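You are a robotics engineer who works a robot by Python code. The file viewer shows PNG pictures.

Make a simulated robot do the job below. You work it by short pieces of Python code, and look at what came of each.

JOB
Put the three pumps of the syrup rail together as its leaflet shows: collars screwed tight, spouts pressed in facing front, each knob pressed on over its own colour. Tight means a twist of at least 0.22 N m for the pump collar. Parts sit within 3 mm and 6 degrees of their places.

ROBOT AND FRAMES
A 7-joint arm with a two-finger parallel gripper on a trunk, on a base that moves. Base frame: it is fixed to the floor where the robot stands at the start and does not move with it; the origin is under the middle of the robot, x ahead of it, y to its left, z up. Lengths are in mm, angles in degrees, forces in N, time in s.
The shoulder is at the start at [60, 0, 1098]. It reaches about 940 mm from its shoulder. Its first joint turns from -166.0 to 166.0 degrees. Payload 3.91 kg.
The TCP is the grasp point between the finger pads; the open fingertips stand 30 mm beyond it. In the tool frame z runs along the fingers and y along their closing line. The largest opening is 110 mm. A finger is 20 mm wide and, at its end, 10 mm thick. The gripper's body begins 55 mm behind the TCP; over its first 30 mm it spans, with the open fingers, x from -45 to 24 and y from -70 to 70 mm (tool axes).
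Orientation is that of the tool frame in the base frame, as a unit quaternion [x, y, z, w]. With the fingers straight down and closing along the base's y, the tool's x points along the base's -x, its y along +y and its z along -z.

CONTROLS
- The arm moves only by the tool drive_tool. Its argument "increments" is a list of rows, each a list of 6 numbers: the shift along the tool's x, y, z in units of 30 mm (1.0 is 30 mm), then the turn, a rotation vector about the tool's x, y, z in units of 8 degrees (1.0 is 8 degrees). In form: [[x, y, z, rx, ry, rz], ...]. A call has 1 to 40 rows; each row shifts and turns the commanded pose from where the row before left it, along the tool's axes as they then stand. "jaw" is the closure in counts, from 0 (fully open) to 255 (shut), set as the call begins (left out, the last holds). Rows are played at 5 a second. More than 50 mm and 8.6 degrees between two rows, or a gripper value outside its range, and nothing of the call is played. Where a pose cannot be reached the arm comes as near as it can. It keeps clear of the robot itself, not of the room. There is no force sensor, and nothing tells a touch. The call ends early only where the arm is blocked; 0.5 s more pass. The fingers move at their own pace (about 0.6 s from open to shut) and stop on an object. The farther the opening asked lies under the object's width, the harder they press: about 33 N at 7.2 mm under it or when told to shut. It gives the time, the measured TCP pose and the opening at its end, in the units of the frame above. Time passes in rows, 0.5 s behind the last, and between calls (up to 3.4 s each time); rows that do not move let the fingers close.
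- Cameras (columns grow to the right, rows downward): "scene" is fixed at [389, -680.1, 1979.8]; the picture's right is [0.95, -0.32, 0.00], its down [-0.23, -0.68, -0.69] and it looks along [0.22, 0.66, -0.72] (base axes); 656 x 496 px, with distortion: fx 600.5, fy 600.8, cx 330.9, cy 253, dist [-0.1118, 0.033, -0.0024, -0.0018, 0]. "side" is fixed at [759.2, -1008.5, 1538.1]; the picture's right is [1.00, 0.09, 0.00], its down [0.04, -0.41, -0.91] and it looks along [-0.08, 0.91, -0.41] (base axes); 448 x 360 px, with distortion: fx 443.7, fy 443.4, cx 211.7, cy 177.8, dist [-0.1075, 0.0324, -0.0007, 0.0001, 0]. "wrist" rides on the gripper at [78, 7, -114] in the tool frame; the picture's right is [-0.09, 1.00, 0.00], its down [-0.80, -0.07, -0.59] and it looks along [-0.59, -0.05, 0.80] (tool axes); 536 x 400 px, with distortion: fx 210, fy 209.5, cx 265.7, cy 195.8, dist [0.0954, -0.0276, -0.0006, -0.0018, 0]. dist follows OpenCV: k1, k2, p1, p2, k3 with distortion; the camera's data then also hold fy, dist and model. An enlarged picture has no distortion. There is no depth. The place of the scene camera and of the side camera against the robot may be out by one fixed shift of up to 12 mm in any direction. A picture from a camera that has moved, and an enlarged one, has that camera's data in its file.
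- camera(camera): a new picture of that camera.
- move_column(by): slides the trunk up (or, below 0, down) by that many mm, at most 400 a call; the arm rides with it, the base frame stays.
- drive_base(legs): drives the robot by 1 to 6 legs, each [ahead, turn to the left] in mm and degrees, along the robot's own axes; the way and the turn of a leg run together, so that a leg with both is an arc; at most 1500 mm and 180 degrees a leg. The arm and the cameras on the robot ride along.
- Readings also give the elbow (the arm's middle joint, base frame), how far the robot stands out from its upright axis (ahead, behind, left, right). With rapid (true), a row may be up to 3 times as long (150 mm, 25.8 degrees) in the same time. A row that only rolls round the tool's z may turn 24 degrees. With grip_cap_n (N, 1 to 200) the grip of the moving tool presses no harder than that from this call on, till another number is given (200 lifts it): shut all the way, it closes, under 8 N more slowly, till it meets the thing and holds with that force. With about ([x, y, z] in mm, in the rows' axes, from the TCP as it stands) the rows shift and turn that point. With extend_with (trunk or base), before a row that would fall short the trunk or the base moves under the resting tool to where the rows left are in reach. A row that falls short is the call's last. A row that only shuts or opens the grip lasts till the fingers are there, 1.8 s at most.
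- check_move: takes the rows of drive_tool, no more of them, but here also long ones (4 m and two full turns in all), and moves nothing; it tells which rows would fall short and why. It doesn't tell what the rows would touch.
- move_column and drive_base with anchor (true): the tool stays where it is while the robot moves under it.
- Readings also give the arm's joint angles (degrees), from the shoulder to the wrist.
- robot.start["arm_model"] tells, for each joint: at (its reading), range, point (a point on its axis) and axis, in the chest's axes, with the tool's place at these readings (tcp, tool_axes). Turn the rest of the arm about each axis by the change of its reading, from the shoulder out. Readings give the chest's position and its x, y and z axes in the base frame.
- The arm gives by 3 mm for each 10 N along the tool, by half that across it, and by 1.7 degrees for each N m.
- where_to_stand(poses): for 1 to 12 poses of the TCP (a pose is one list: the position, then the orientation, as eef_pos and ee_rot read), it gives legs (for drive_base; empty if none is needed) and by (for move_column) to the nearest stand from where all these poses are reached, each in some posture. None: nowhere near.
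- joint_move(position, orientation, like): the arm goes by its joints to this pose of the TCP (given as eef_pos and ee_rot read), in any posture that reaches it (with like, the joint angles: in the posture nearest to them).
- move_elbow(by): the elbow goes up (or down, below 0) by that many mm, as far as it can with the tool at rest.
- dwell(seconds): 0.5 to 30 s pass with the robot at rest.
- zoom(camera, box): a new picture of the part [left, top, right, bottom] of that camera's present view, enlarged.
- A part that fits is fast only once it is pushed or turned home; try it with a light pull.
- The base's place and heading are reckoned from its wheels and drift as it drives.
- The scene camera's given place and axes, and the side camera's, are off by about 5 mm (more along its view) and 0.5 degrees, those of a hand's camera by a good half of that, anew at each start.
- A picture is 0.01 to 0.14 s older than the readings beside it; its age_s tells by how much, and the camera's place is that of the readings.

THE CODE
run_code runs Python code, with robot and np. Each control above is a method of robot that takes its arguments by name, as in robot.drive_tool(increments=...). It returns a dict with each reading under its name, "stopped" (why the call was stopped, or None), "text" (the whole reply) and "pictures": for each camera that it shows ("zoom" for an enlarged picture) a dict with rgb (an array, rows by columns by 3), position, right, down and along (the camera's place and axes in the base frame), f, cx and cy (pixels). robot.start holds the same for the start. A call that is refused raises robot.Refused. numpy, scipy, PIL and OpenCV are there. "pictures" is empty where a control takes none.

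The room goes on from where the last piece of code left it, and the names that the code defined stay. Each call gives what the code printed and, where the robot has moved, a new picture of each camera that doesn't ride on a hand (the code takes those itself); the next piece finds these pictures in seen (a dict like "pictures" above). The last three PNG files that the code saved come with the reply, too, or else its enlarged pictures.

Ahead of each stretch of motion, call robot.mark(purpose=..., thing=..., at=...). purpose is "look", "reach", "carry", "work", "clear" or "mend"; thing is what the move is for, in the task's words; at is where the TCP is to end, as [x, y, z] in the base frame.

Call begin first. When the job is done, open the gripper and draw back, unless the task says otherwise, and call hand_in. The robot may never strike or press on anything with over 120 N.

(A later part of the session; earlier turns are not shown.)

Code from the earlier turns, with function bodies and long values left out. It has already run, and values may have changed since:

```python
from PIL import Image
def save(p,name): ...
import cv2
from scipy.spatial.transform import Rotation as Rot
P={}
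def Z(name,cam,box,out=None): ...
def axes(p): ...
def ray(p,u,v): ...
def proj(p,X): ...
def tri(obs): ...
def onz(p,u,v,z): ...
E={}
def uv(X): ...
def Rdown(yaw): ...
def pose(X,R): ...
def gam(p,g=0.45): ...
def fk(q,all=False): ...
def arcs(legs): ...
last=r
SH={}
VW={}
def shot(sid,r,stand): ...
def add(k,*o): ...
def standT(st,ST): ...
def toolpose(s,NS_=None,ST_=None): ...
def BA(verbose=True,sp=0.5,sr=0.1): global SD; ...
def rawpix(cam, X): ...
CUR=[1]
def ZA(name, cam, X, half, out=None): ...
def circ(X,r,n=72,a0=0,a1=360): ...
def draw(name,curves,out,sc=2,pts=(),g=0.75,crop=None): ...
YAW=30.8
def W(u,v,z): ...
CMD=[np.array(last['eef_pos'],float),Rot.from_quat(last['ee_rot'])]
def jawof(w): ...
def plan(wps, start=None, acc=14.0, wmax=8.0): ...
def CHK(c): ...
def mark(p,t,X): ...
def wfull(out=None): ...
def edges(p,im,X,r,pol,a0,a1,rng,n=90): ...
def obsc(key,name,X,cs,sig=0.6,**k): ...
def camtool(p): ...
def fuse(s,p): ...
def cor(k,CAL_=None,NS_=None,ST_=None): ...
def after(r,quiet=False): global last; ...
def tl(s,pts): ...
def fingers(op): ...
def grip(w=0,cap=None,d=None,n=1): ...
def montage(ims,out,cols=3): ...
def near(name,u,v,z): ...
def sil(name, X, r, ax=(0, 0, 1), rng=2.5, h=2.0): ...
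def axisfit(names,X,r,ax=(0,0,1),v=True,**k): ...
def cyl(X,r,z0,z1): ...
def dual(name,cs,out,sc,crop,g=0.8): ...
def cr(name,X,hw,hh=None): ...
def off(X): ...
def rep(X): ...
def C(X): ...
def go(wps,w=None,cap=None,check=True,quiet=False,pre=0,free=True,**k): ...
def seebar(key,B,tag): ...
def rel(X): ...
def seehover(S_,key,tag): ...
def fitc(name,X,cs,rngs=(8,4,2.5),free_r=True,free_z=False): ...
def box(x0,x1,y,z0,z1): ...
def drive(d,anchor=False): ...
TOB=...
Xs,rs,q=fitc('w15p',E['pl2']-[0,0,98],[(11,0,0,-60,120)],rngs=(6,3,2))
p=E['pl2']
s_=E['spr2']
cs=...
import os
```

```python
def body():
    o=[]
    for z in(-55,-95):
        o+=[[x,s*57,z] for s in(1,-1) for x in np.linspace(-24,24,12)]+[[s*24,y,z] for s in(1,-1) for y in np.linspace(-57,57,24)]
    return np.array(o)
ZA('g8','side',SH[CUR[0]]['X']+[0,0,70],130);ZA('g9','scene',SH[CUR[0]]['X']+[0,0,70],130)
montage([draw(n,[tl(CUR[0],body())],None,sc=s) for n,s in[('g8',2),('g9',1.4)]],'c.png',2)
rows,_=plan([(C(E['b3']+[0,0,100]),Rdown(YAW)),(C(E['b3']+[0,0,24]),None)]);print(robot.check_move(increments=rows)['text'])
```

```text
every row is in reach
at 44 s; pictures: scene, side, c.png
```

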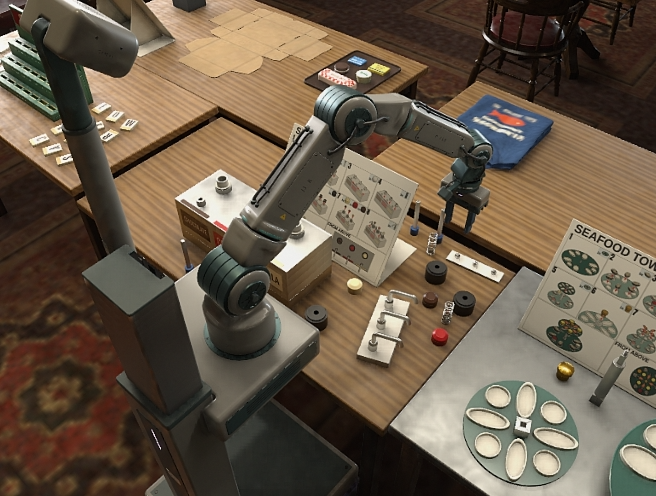

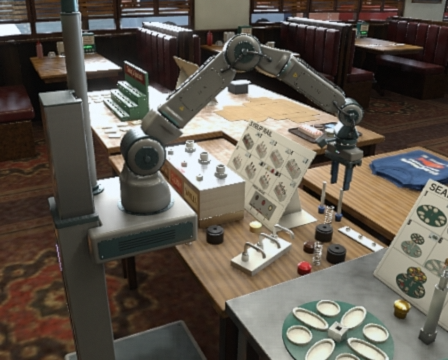

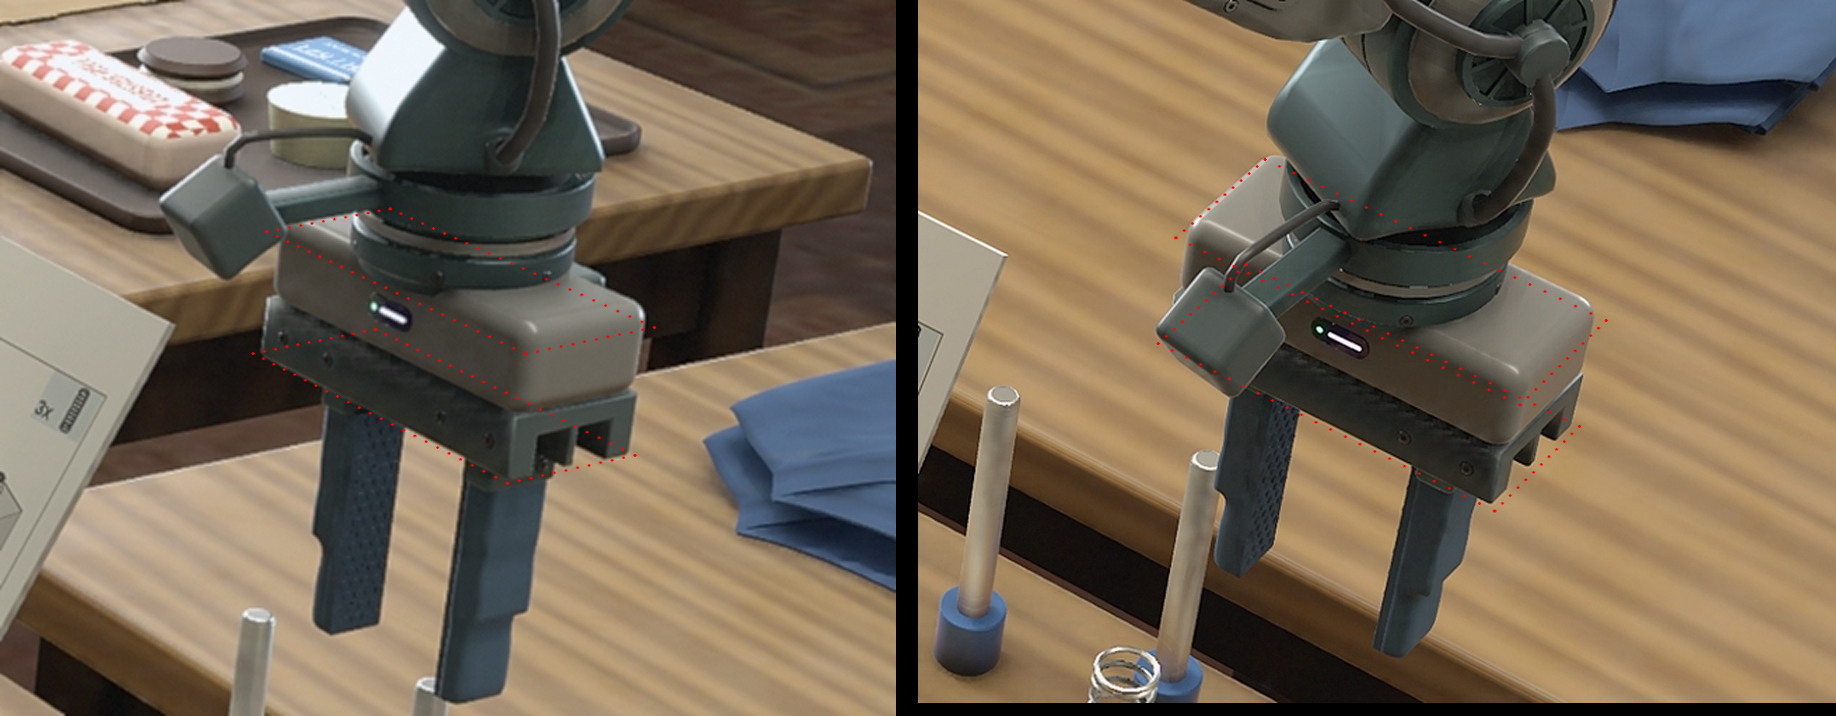

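```python
CMD[1]=Rot.from_rotvec(np.radians([-0.16,-0.09,-0.1]))*CMD[1]
B=E['b1'].copy();mark('reach','valve ball',B+[0,0,24.5])
go([(C(B+[0,0,165]),Rdown(YAW),40,45),(C(B+[0,0,24.5+22]),None,28)],w=32)
def sph(name,X,r,n=60):
    p=cor(name);d=np.array(X)-p['position'];D=np.linalg.norm(d);d/=D;a=np.cross(d,[0,0,1.]);a/=np.linalg.norm(a);b=np.cross(d,a);t=np.linspace(0,2*np.pi,n,endpoint=False)
    return X-d*r*r/D+np.sqrt(r*r-(r*r/D)**2)*(np.outer(np.cos(t),a)+np.outer(np.sin(t),b))
def seeball(B,tag,op,r=7.8):
    ZA(tag+'w','wrist',B+[0,0,4],28);ZA(tag+'d','side',B+[0,0,10],30);ZA(tag+'s','scene',B+[0,0,10],30)
    f=tl(CUR[0],fingers(op+.6))
    montage([draw(tag+'w',[sph(tag+'w',B,r,30),f],None,sc=1.5,g=1.),draw(tag+'d',[sph(tag+'d',B,r,24),f],None,sc=3,crop=cr(tag+'d',B+[0,0,12],90,99),g=1),draw(tag+'s',[sph(tag+'s',B,r,24),f],None,sc=3,crop=cr(tag+'s',B+[0,0,12],90,99),g=1)],'a.png',2)
seeball(B,'k1',32)
```

```text
shot 25 t 46.5 None pos [1100.3  289.9  821.3] uv [1093.6 -314.3  821.3] err [-1.2 -2.4  1.8] e-c [-0.7  0.4  0.5] rot [-0.22 -0.09 -0.07] open 31.8 q [7.5, 67.4, -14.7, 61.9, 16.9, 52.6, -24.2] chest z 1097.8
at 46 s; pictures: scene, side, a.png
```

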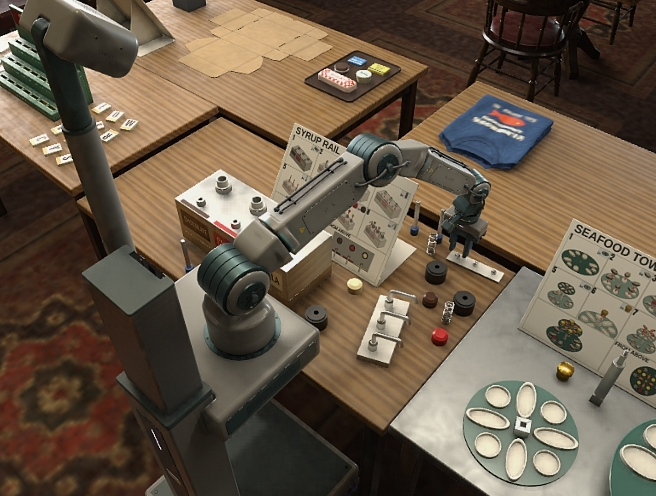

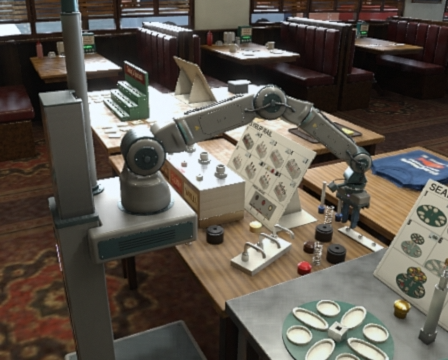

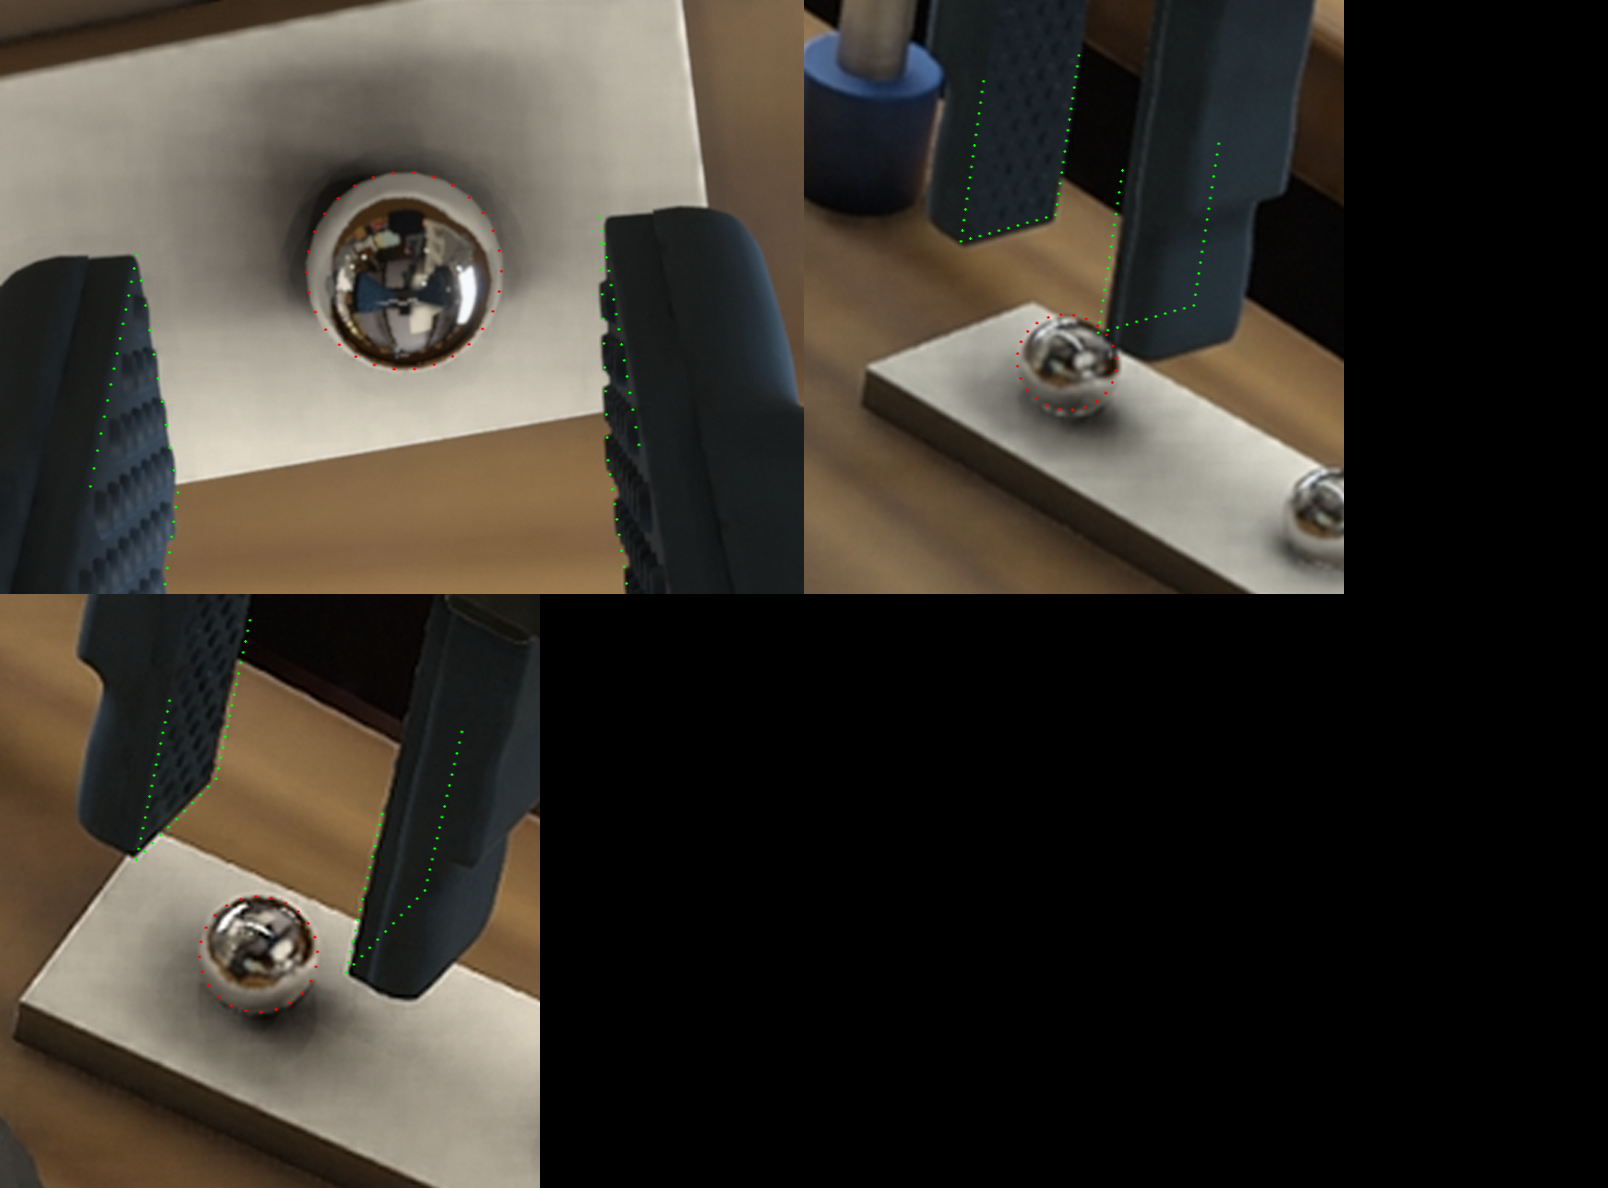

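```python
G=rel(B+[0,0,24.0])
go([(G+[0,0,13],None,10,5),(G,None,8)])
T,M=toolpose(CUR[0]);print(M.T@(B-T))
seeball(B,'k2',32)
```

```text
shot 26 t 47.3 None pos [1102.1  294.9  797.7] uv [1097.7 -310.9  797.7] err [-0.7  0.1  2.6] e-c [-0.1 -0.3 -0.1] rot [-0.06 -0.19 -0.07] open 31.8 q [7.6, 70.5, -14.3, 59.5, 17.0, 51.8, -23.6] chest z 1098.2
[ 1.822 -1.876 24.817]
at 47 s; pictures: scene, side, a.png
```

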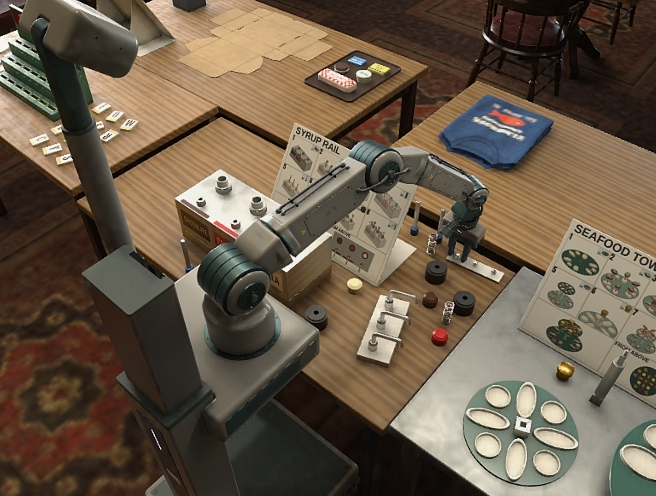

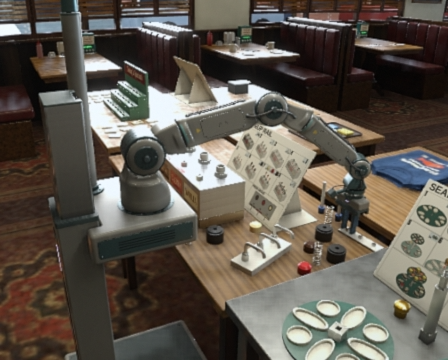

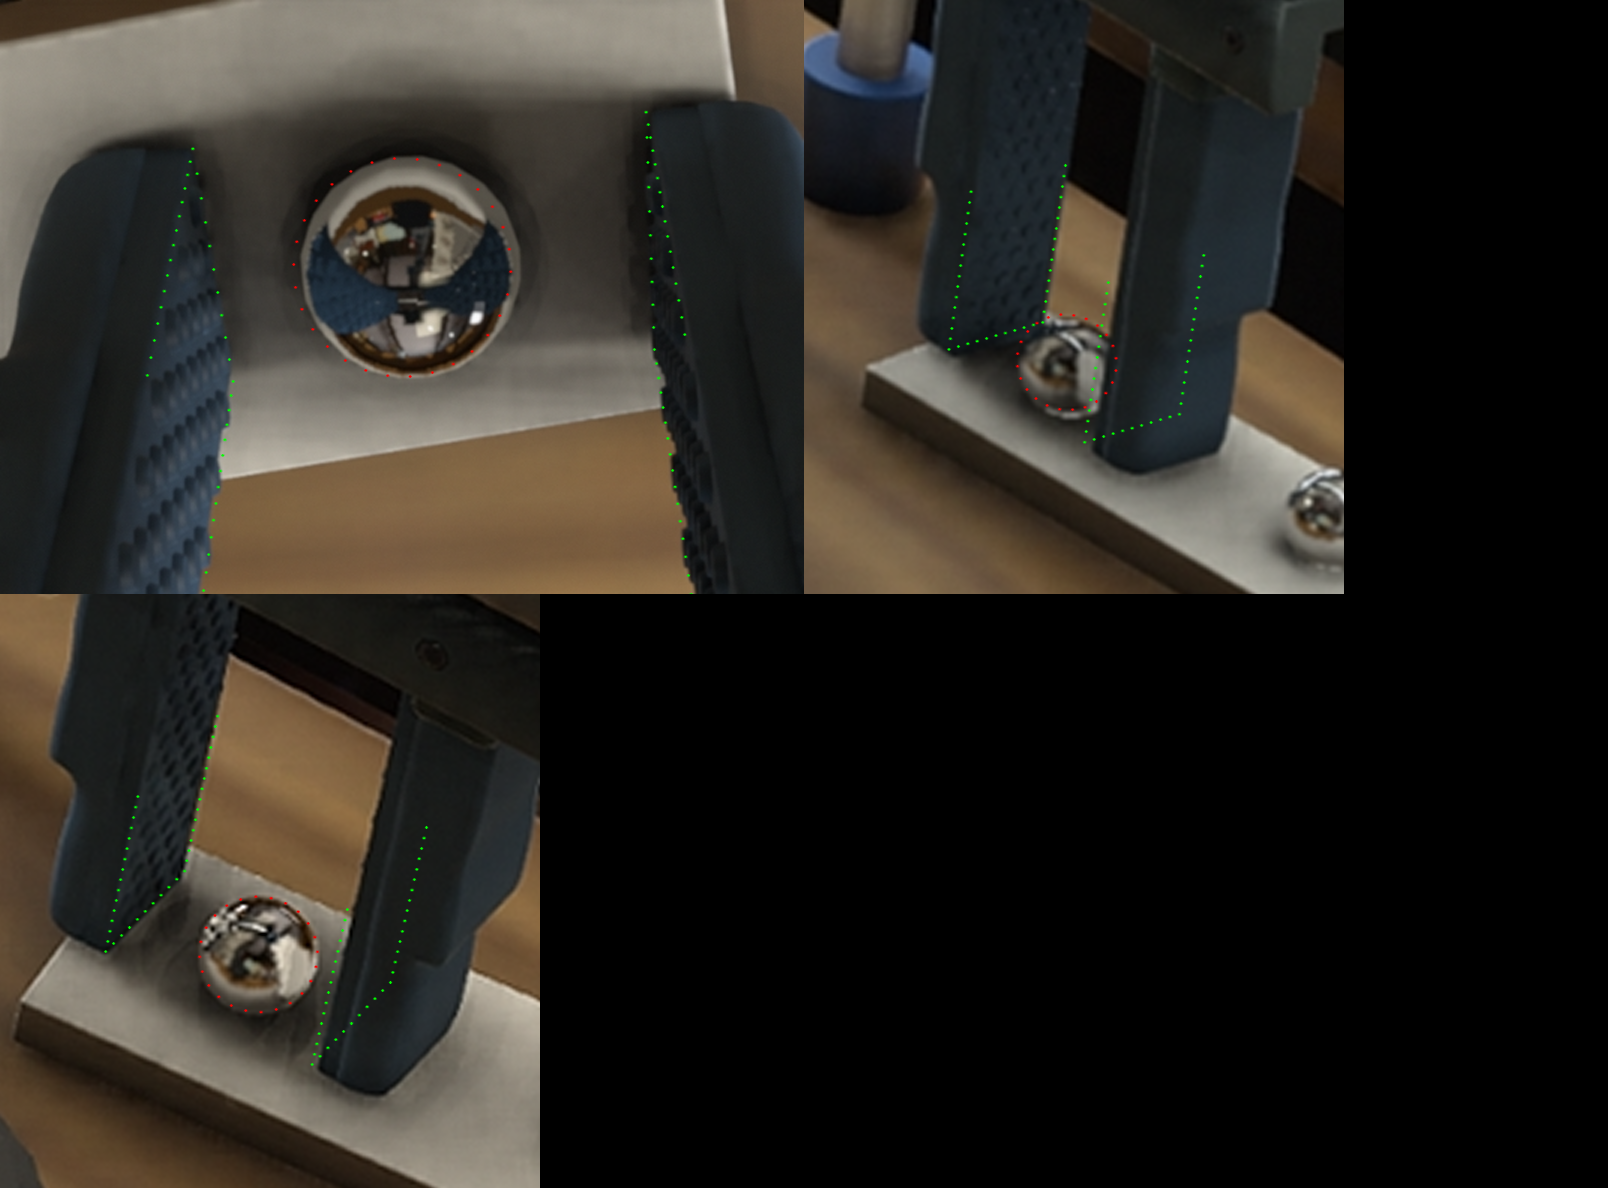

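```python
grip(0,cap=15,d=[0,-1.0,0.4],n=3)
seeball(B,'k3',last['opening'])
```

```text
shot 27 t 48.4 None pos [1103.5  293.2  798.6] uv [1098.  -313.1  798.6] err [ 0.2 -0.8  3.9] e-c [-1.7  0.4  0.4] rot [ 0.16 -0.15 -0.13] open 14.9 q [7.9, 70.6, -14.2, 59.2, 17.1, 51.9, -23.9] chest z 1098.1
at 48 s; pictures: scene, side, a.png
```

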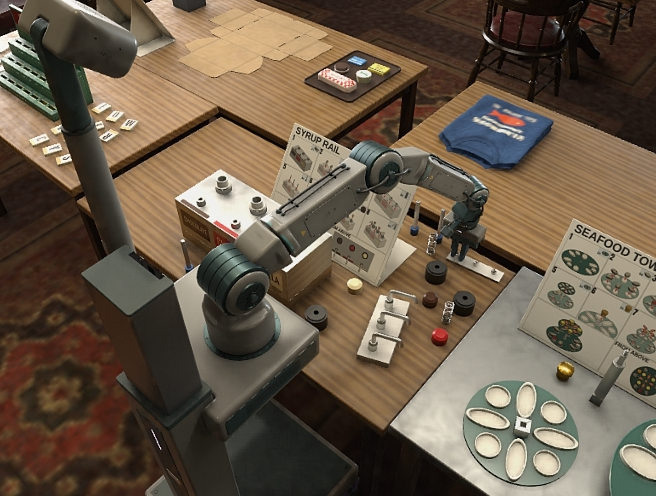

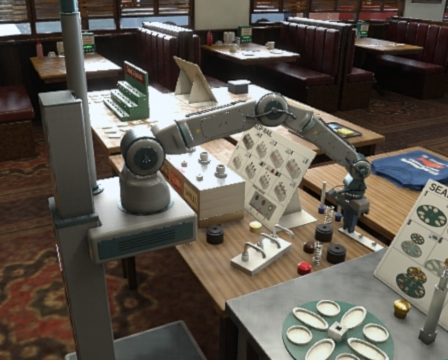

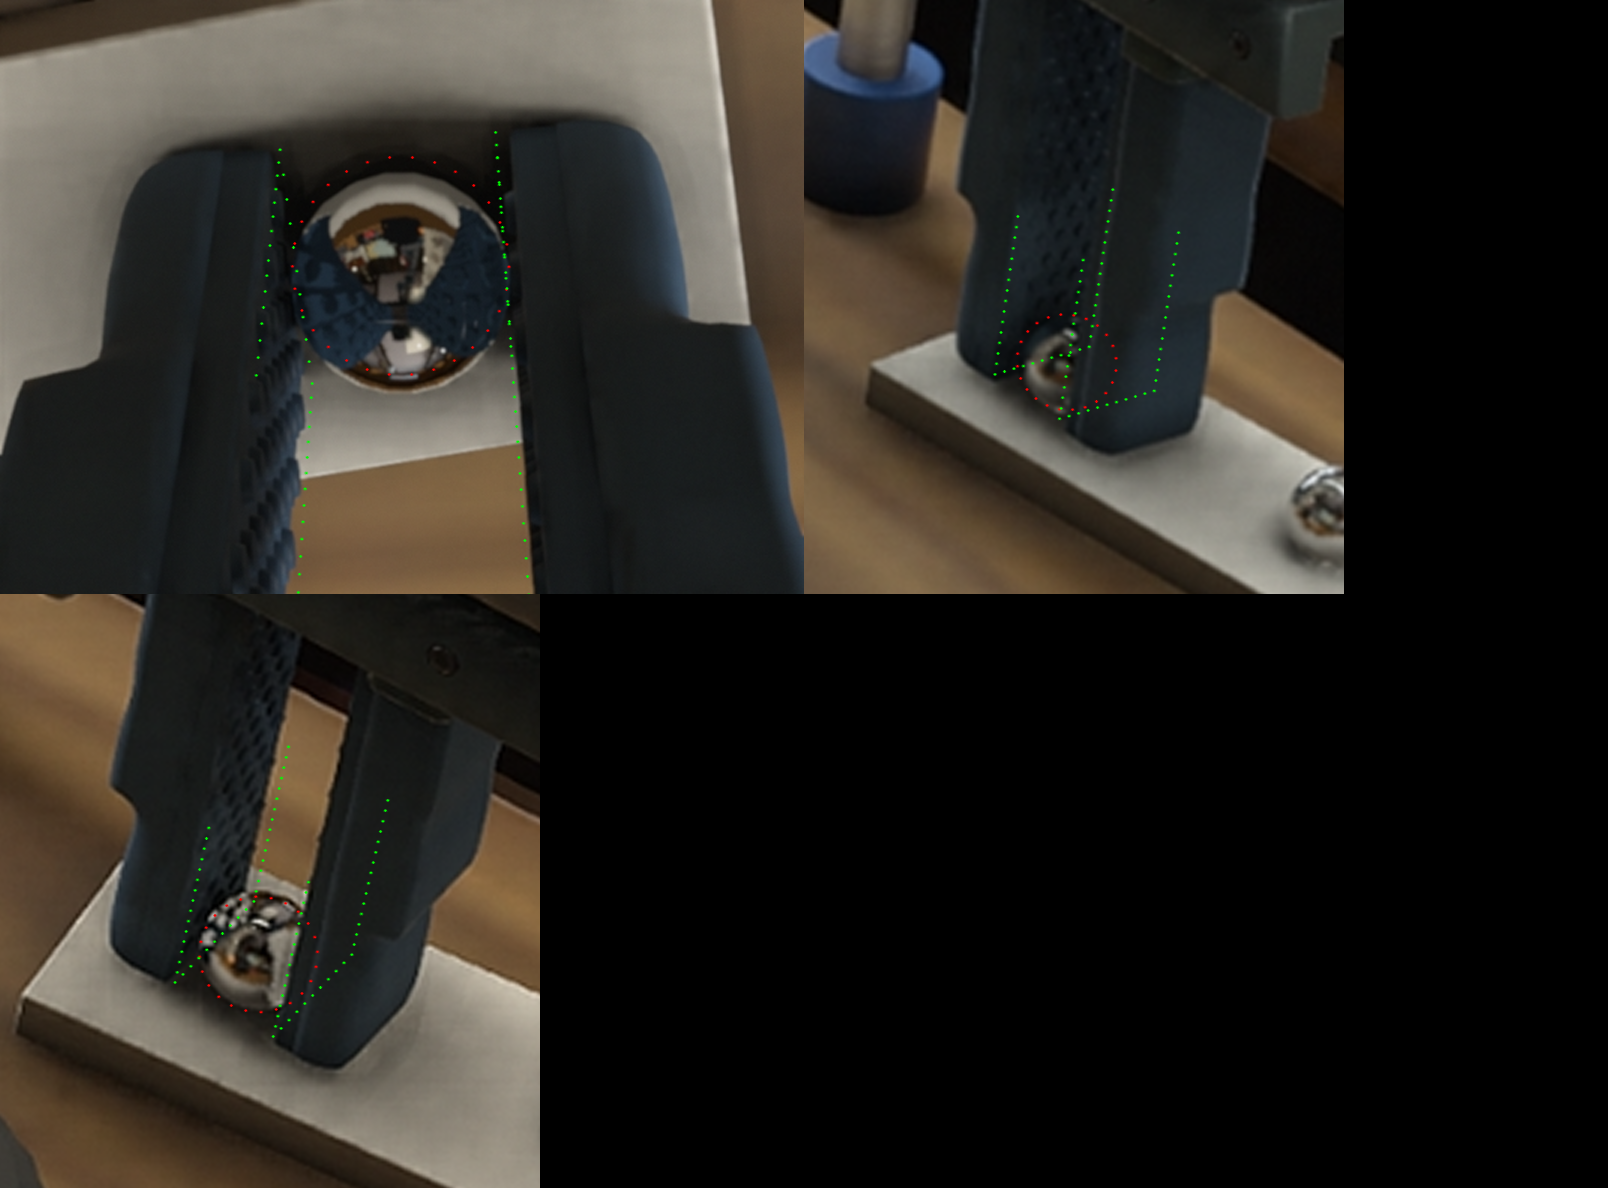

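```python
E['topV']=E['sockV']+[-.5,0,23.7]
def carry_to(Xend,zup=900,via=(880,-275),zt=1012,R=None,slow=20,vlift=30):
    X=CMD[0].copy()
    return go([(np.r_[X[:2],zup],None,vlift,40),(C(W(via[0],via[1],zt)),R,45,80),(C(np.r_[Xend[:2],zt]),None,45,22),(C(Xend),None,slow)])
S_=E['topC'].copy();mark('carry','valve ball',S_+[0,0,33])
carry_to(S_+[0,0,30+14])
def seetop(key,tag,held=None,arc=(120,300)):
    S_=E[key];ZA(tag+'w','wrist',S_+[0,0,5],32);ZA(tag+'d','side',S_+[0,0,10],30);ZA(tag+'s','scene',S_+[0,0,10],30)
    a=fitc(tag+'w',S_,[(15.8,0,0,*arc),(12.9,0,0,*arc),(21.15,-20,0,arc[0]+15,arc[1]-15)],rngs=(24,12,6,3),free_r=False);T,M=toolpose(CUR[0])
    print(key,a,'d',a[0]-S_,'in tool',M.T@(a[0]-T));S_=a[0]
    cs=[circ(S_,15.8,36),tl(CUR[0],fingers(last['opening']+1))]+(held or [])
    montage([draw(tag+'w',cs+[circ(S_-[0,0,20],21.15,36)],None,sc=1.5,g=1.),draw(tag+'d',cs,None,sc=3,crop=cr(tag+'d',S_+[0,0,12],90,99),g=1),draw(tag+'s',cs,None,sc=3,crop=cr(tag+'s',S_+[0,0,12],90,99),g=1)],'a.png',3)
    return S_
St=seetop('topC','k4')
```

```text
shot 28 t 53.8 None pos [530.1 623.1 988.7] uv [774.4 263.8 988.7] err [ 2.9 -0.1  0.6] e-c [-2.  -0.8 -0.3] rot [ 0.1  -0.16 -0.08] open 14.5 q [-57.1, 31.4, -6.4, 101.4, 4.4, 47.3, 48.2] chest z 1098.0
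topC (array([527.837, 623.414, 945.558]), array([15.8 , 12.9 , 21.15]), (182, 1.37)) d [-0.322 -0.594  0.   ] in tool [ 4.071  0.928 43.1  ]
at 54 s; pictures: scene, side
```

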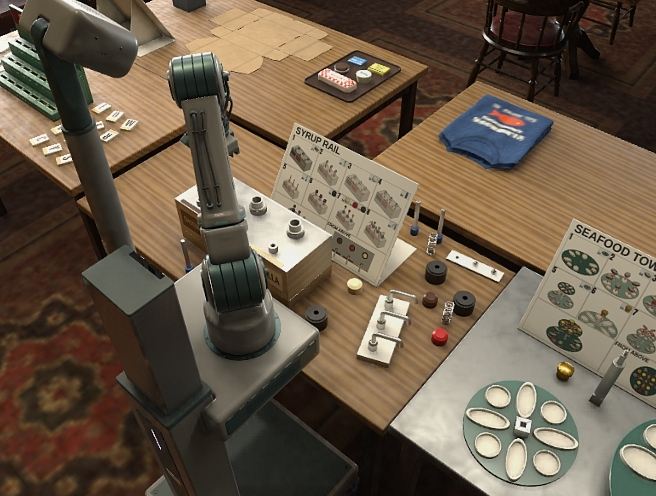

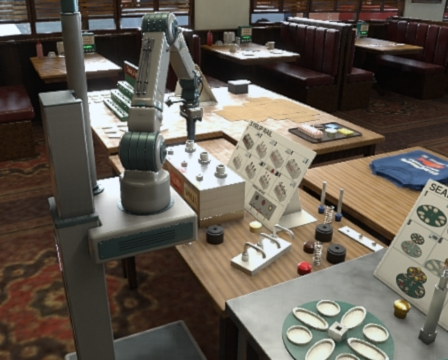

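```python
def montage(ims,out,cols=3):
    rows=[ims[i:i+cols] for i in range(0,len(ims),cols)];R=[]
    for r in rows:
        h=max(i.shape[0] for i in r);R.append(np.concatenate([np.pad(i,((0,h-i.shape[0]),(0,4),(0,0))) for i in r],1))
    w=max(r.shape[1] for r in R);M=np.concatenate([np.pad(r,((0,4),(0,w-r.shape[1]),(0,0))) for r in R],0)
    s=1900/max(M.shape[:2])
    if s<1: M=cv2.resize(M,None,fx=s,fy=s,interpolation=cv2.INTER_AREA)
    Image.fromarray(M).save(out)
St=seetop('topC','k4');wfull('b.png')
```

```text
topC (array([527.825, 623.437, 945.558]), array([15.8 , 12.9 , 21.15]), (181, 1.36)) d [-0.334 -0.572  0.   ] in tool [ 4.069  0.954 43.1  ]
at 54 s; pictures: a.png, b.png
```

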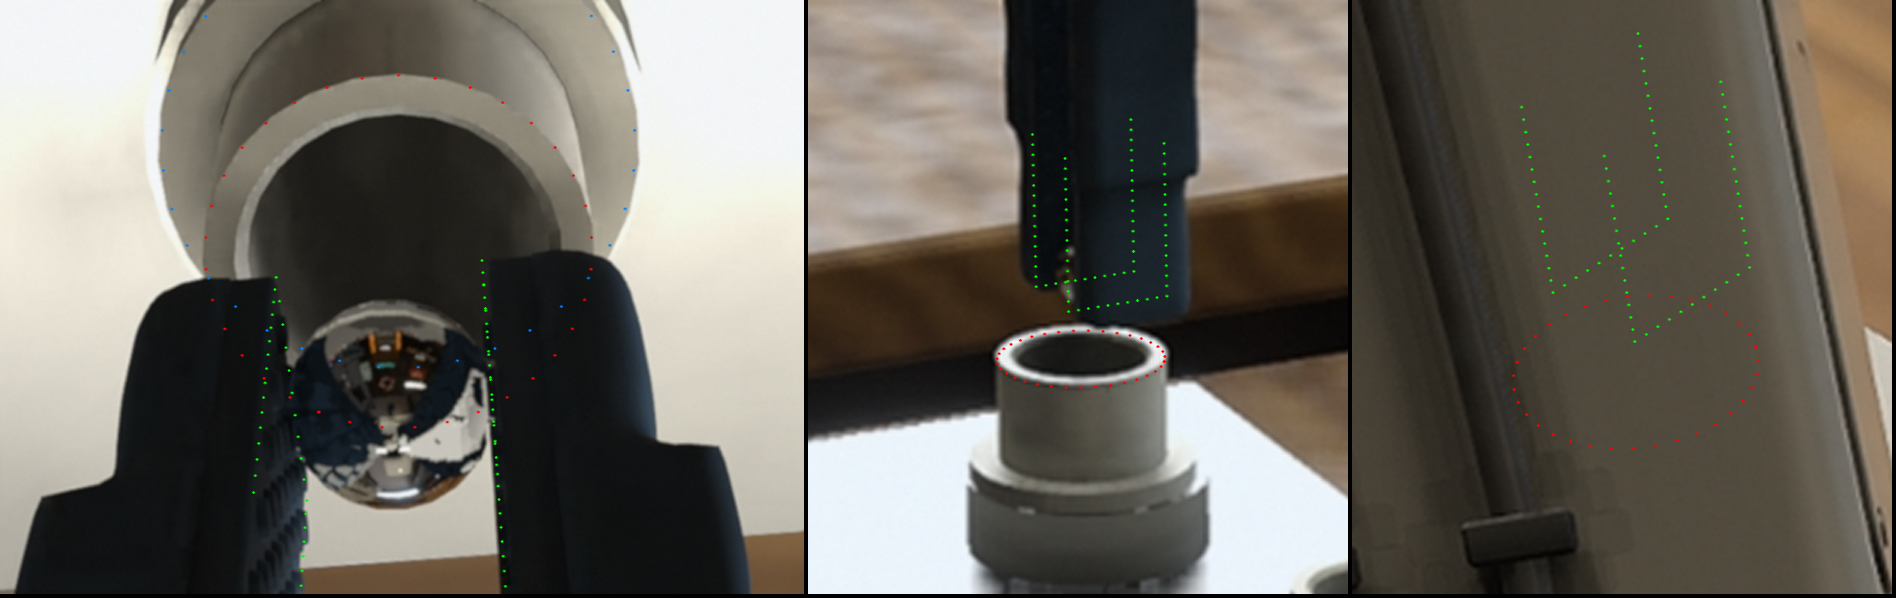

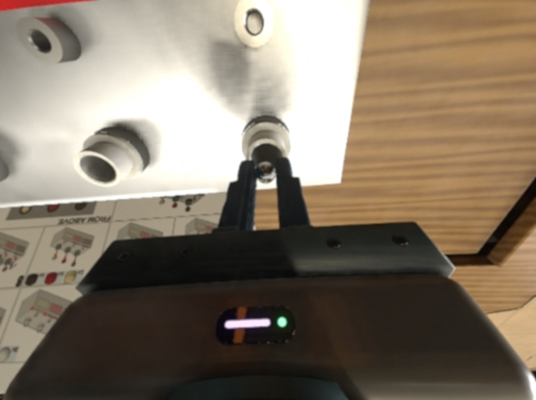

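```python
add('topC',('k4w',*proj(cor('k4w'),St)[0],1.0))
ZA('k4r','wrist',E['topR'],35);obsc('topR','k4r',E['topR'],[(15.8,0,0),(12.9,0,0)],rngs=(16,8,3))
ZA('k4n','wrist',E['nipC'],35);obsc('nipC','k4n',E['nipC'],[(6.15,0,0),(11.85,0,0)],rngs=(16,8,3))
ZA('k4m','wrist',E['nipR'],35);obsc('nipR','k4m',E['nipR'],[(6.15,0,0),(11.85,0,0)],rngs=(16,8,3))
add('b1',('k1w',404/1.5,271/1.5,1.5),('k2w',411/1.5,266/1.5,1.5))
def intool(name,u,v,z):
    T,M=toolpose(VW[name][1]);o,d=ray(cor(name),u,v);o=M.T@(o-T);d=M.T@d;return o+d*(z-o[2])/d[2]
bt=intool('k4w',393/1.5,404/1.5,25);print(bt)
T,M=toolpose(CUR[0]);d=M.T@(St-T)-bt;print(d)
X=CMD[0]+CMD[1].apply([d[0]*.9,d[1]*.8,43.1-32.5])
go([(X,None,6)])
St=seetop('topC','k5',arc=(140,280))
```

```text
topR k4r [596.008 508.321 945.697] d [-0.9 -0.2  0. ] [16.129 12.268] (124, 0.24)
nipC k4n [458.143 581.538 925.97 ] d [-0.4 -0.3  0. ] [ 6.235 11.975] (180, 0.09)
nipR k4m [527.013 466.616 926.122] d [-0.7  0.5  0. ] [ 5.383 11.204] (118, 0.56)
[ 1.13   0.329 25.   ]
[ 2.939  0.625 18.1  ]
shot 29 t 54.7 None pos [526.6 623.7 979.1] uv [771.7 266.1 979.1] err [2.  1.4 1.6] e-c [-0.5  1.7  1.1] rot [ 0.09 -0.15 -0.09] open 14.5 q [-57.3, 32.3, -6.2, 101.8, 4.5, 46.1, 48.5] chest z 1098.0
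topC (array([527.401, 623.667, 945.558]), array([15.8 , 12.9 , 21.15]), (156, 0.79)) d [-0.757 -0.342  0.   ] in tool [ 1.571 -0.887 33.581]
at 55 s; pictures: scene, side, a.png
```

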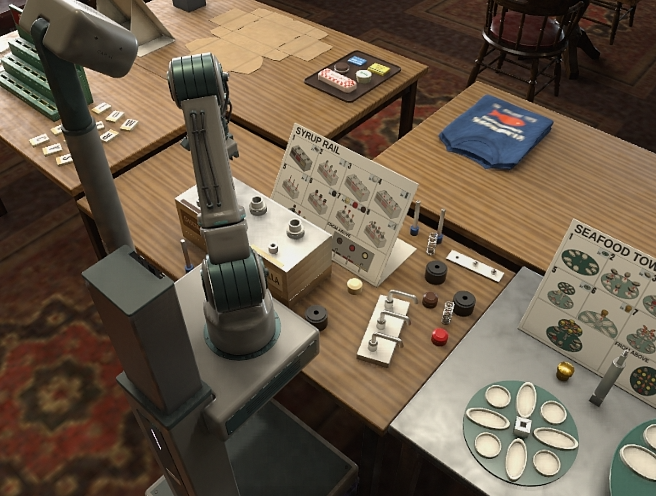

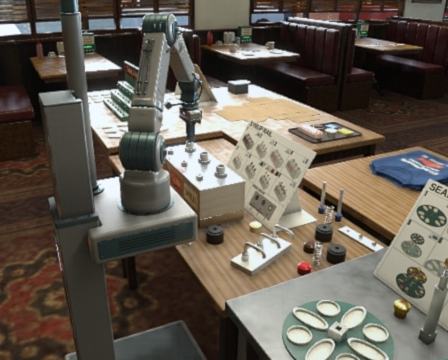

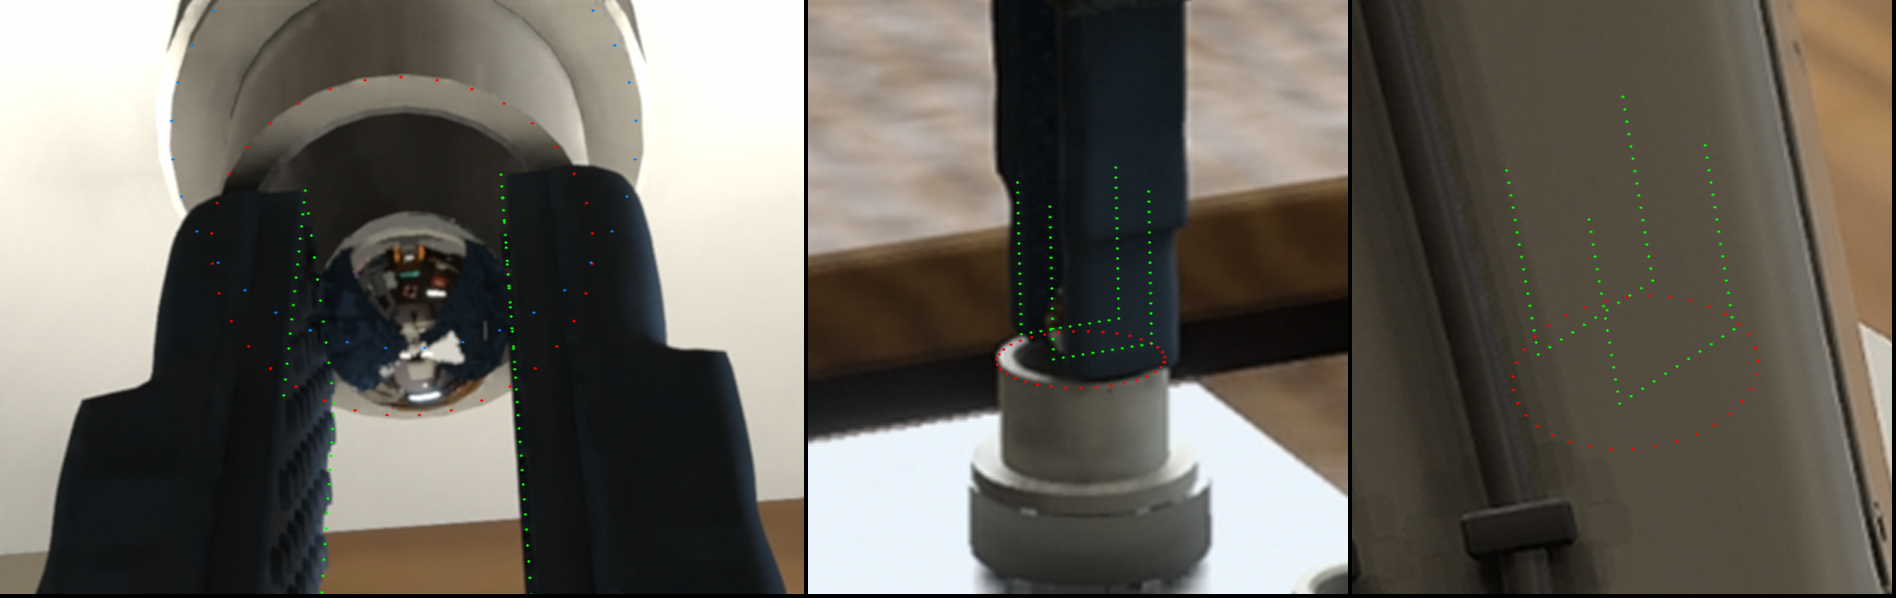

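```python
mark('clear','valve ball',S_+[0,0,60])
grip(32,n=2)
ZA('k6w','wrist',S_,45,'b.png')
BA(sp=0.7)
for k in['b2','b3','topC','topR']: print(k,E[k])
E['topV']=E['sockV']+[-.5,0,23.7]
def reach_far(Xend,zt=1012,via=(900,-285),zup=None,R=None,w=None,slow=26):
    X=CMD[0].copy();zup=zup or Xend[2]+110
    return go([(np.r_[X[:2],zt],None,40,24),(C(W(via[0],via[1],zt)),None,45,90),(C(np.r_[Xend[:2],zup]),R,42,50),(C(Xend),None,slow)],w=w)
B=E['b2'].copy();mark('reach','valve ball',B+[0,0,25.5])
reach_far(B+[0,0,25.5+20])
seeball(B,'k7',32)
```

```text
shot 30 t 55.4 None pos [526.5 623.9 978.8] uv [771.7 266.3 978.8] err [1.9 1.6 1.3] e-c [-0.5  1.6  1.1] rot [ 0.08 -0.15 -0.09] open 31.5 q [-57.3, 32.4, -6.2, 101.7, 4.5, 46.1, 48.5] chest z 1098.0
rms 0.6229473412408963 [(('kC', 'd3'), array([ 2.9, -0.2])), (('trayc', 's4'), array([ 2.5, -1.6])), (((10, 23.1, 30), 'w4a'), array([-3.2, -0.3]))]
{'scene': array([ 0.968,  4.32 ,  2.356,  0.314,  0.312, -0.016]), 'side': array([-0.892,  2.879, -4.608, -0.069,  0.007, -0.123]), 'wrist': array([ 0.532, -3.415,  2.351, -0.029, -0.12 , -0.04 ])} [0.31  0.34  0.539 0.101 0.08  0.065] {2: array([2.374, 1.927, 0.086])}
b2 [1137.392  251.856  772.219]
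b3 [1171.385  208.473  771.366]
topC [528.13  623.621 945.984]
topR [596.825 508.224 945.995]
shot 31 t 60.8 None pos [1135.7  250.2  815.9] uv [1103.7 -366.6  815.9] err [ 0.1 -0.  -0.1] e-c [-1.1  1.8  1.1] rot [ 0.14 -0.18 -0.14] open 31.5 q [12.9, 72.5, -14.6, 51.4, 16.6, 57.6, -26.8] chest z 1098.8
at 61 s; pictures: scene, side, b.png, a.png
```

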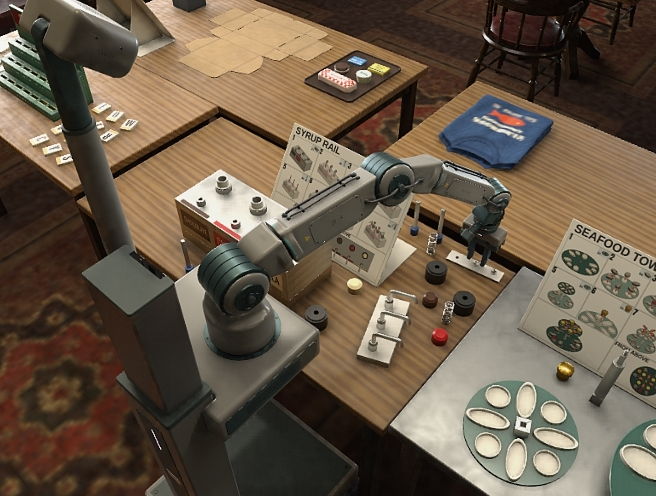

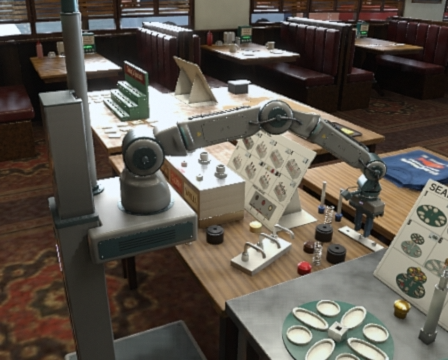

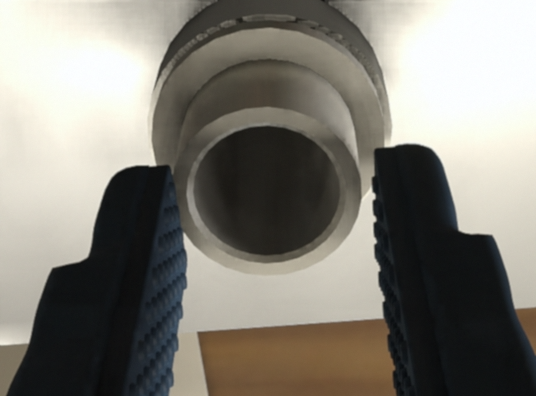

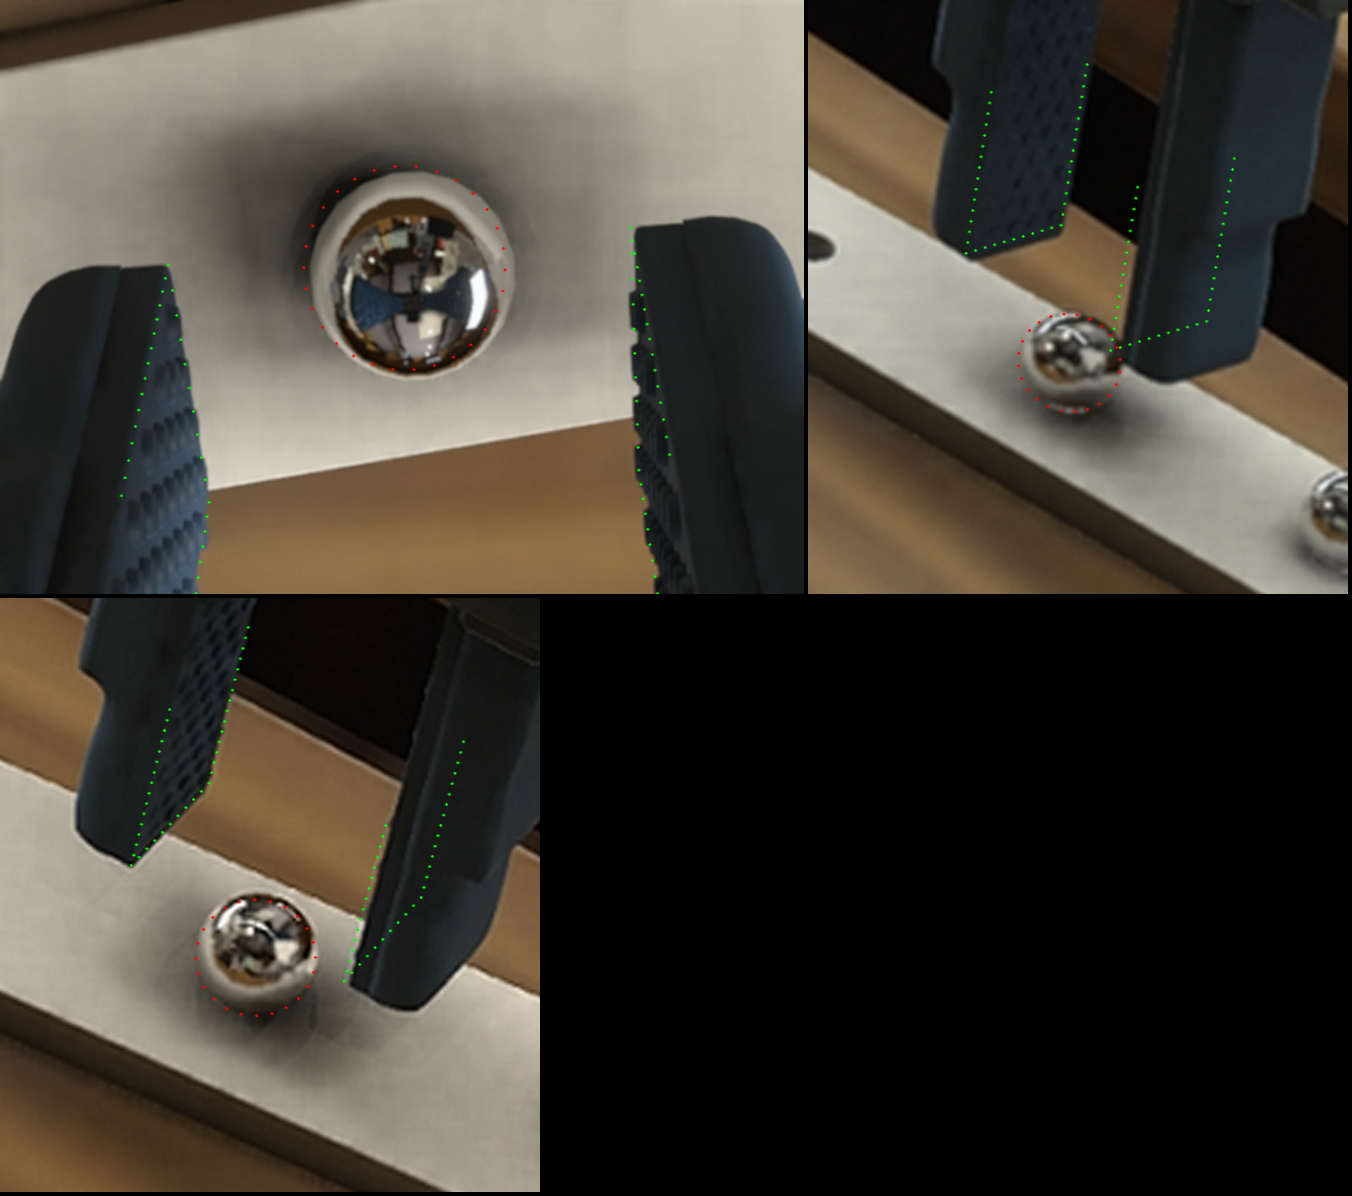

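```python
def ballpick(B,u,v,name,dz,tag):
    T,M=toolpose(CUR[0]);bt=intool(name,u,v,(M.T@(B-T))[2]);print('ball in tool',bt)
    G=CMD[0]+CMD[1].apply([bt[0]*.8,bt[1]*.7,dz])
    go([(G+[0,0,9],None,8,4),(G,None,7)])
    seeball(B,tag,32)
ballpick(B,413/1.5,274/1.5,'k7w',16.5,'k8')
```

```text
ball in tool [ 0.742  0.245 43.644]
shot 32 t 61.7 None pos [1133.2  250.2  800.9] uv [1101.6 -365.3  800.9] err [-1.8  0.1  1.4] e-c [0.3 0.6 1.4] rot [ 0.09 -0.1  -0.1 ] open 31.5 q [12.9, 73.8, -14.4, 51.4, 16.7, 56.4, -26.9] chest z 1098.8
at 62 s; pictures: scene, side, a.png
```

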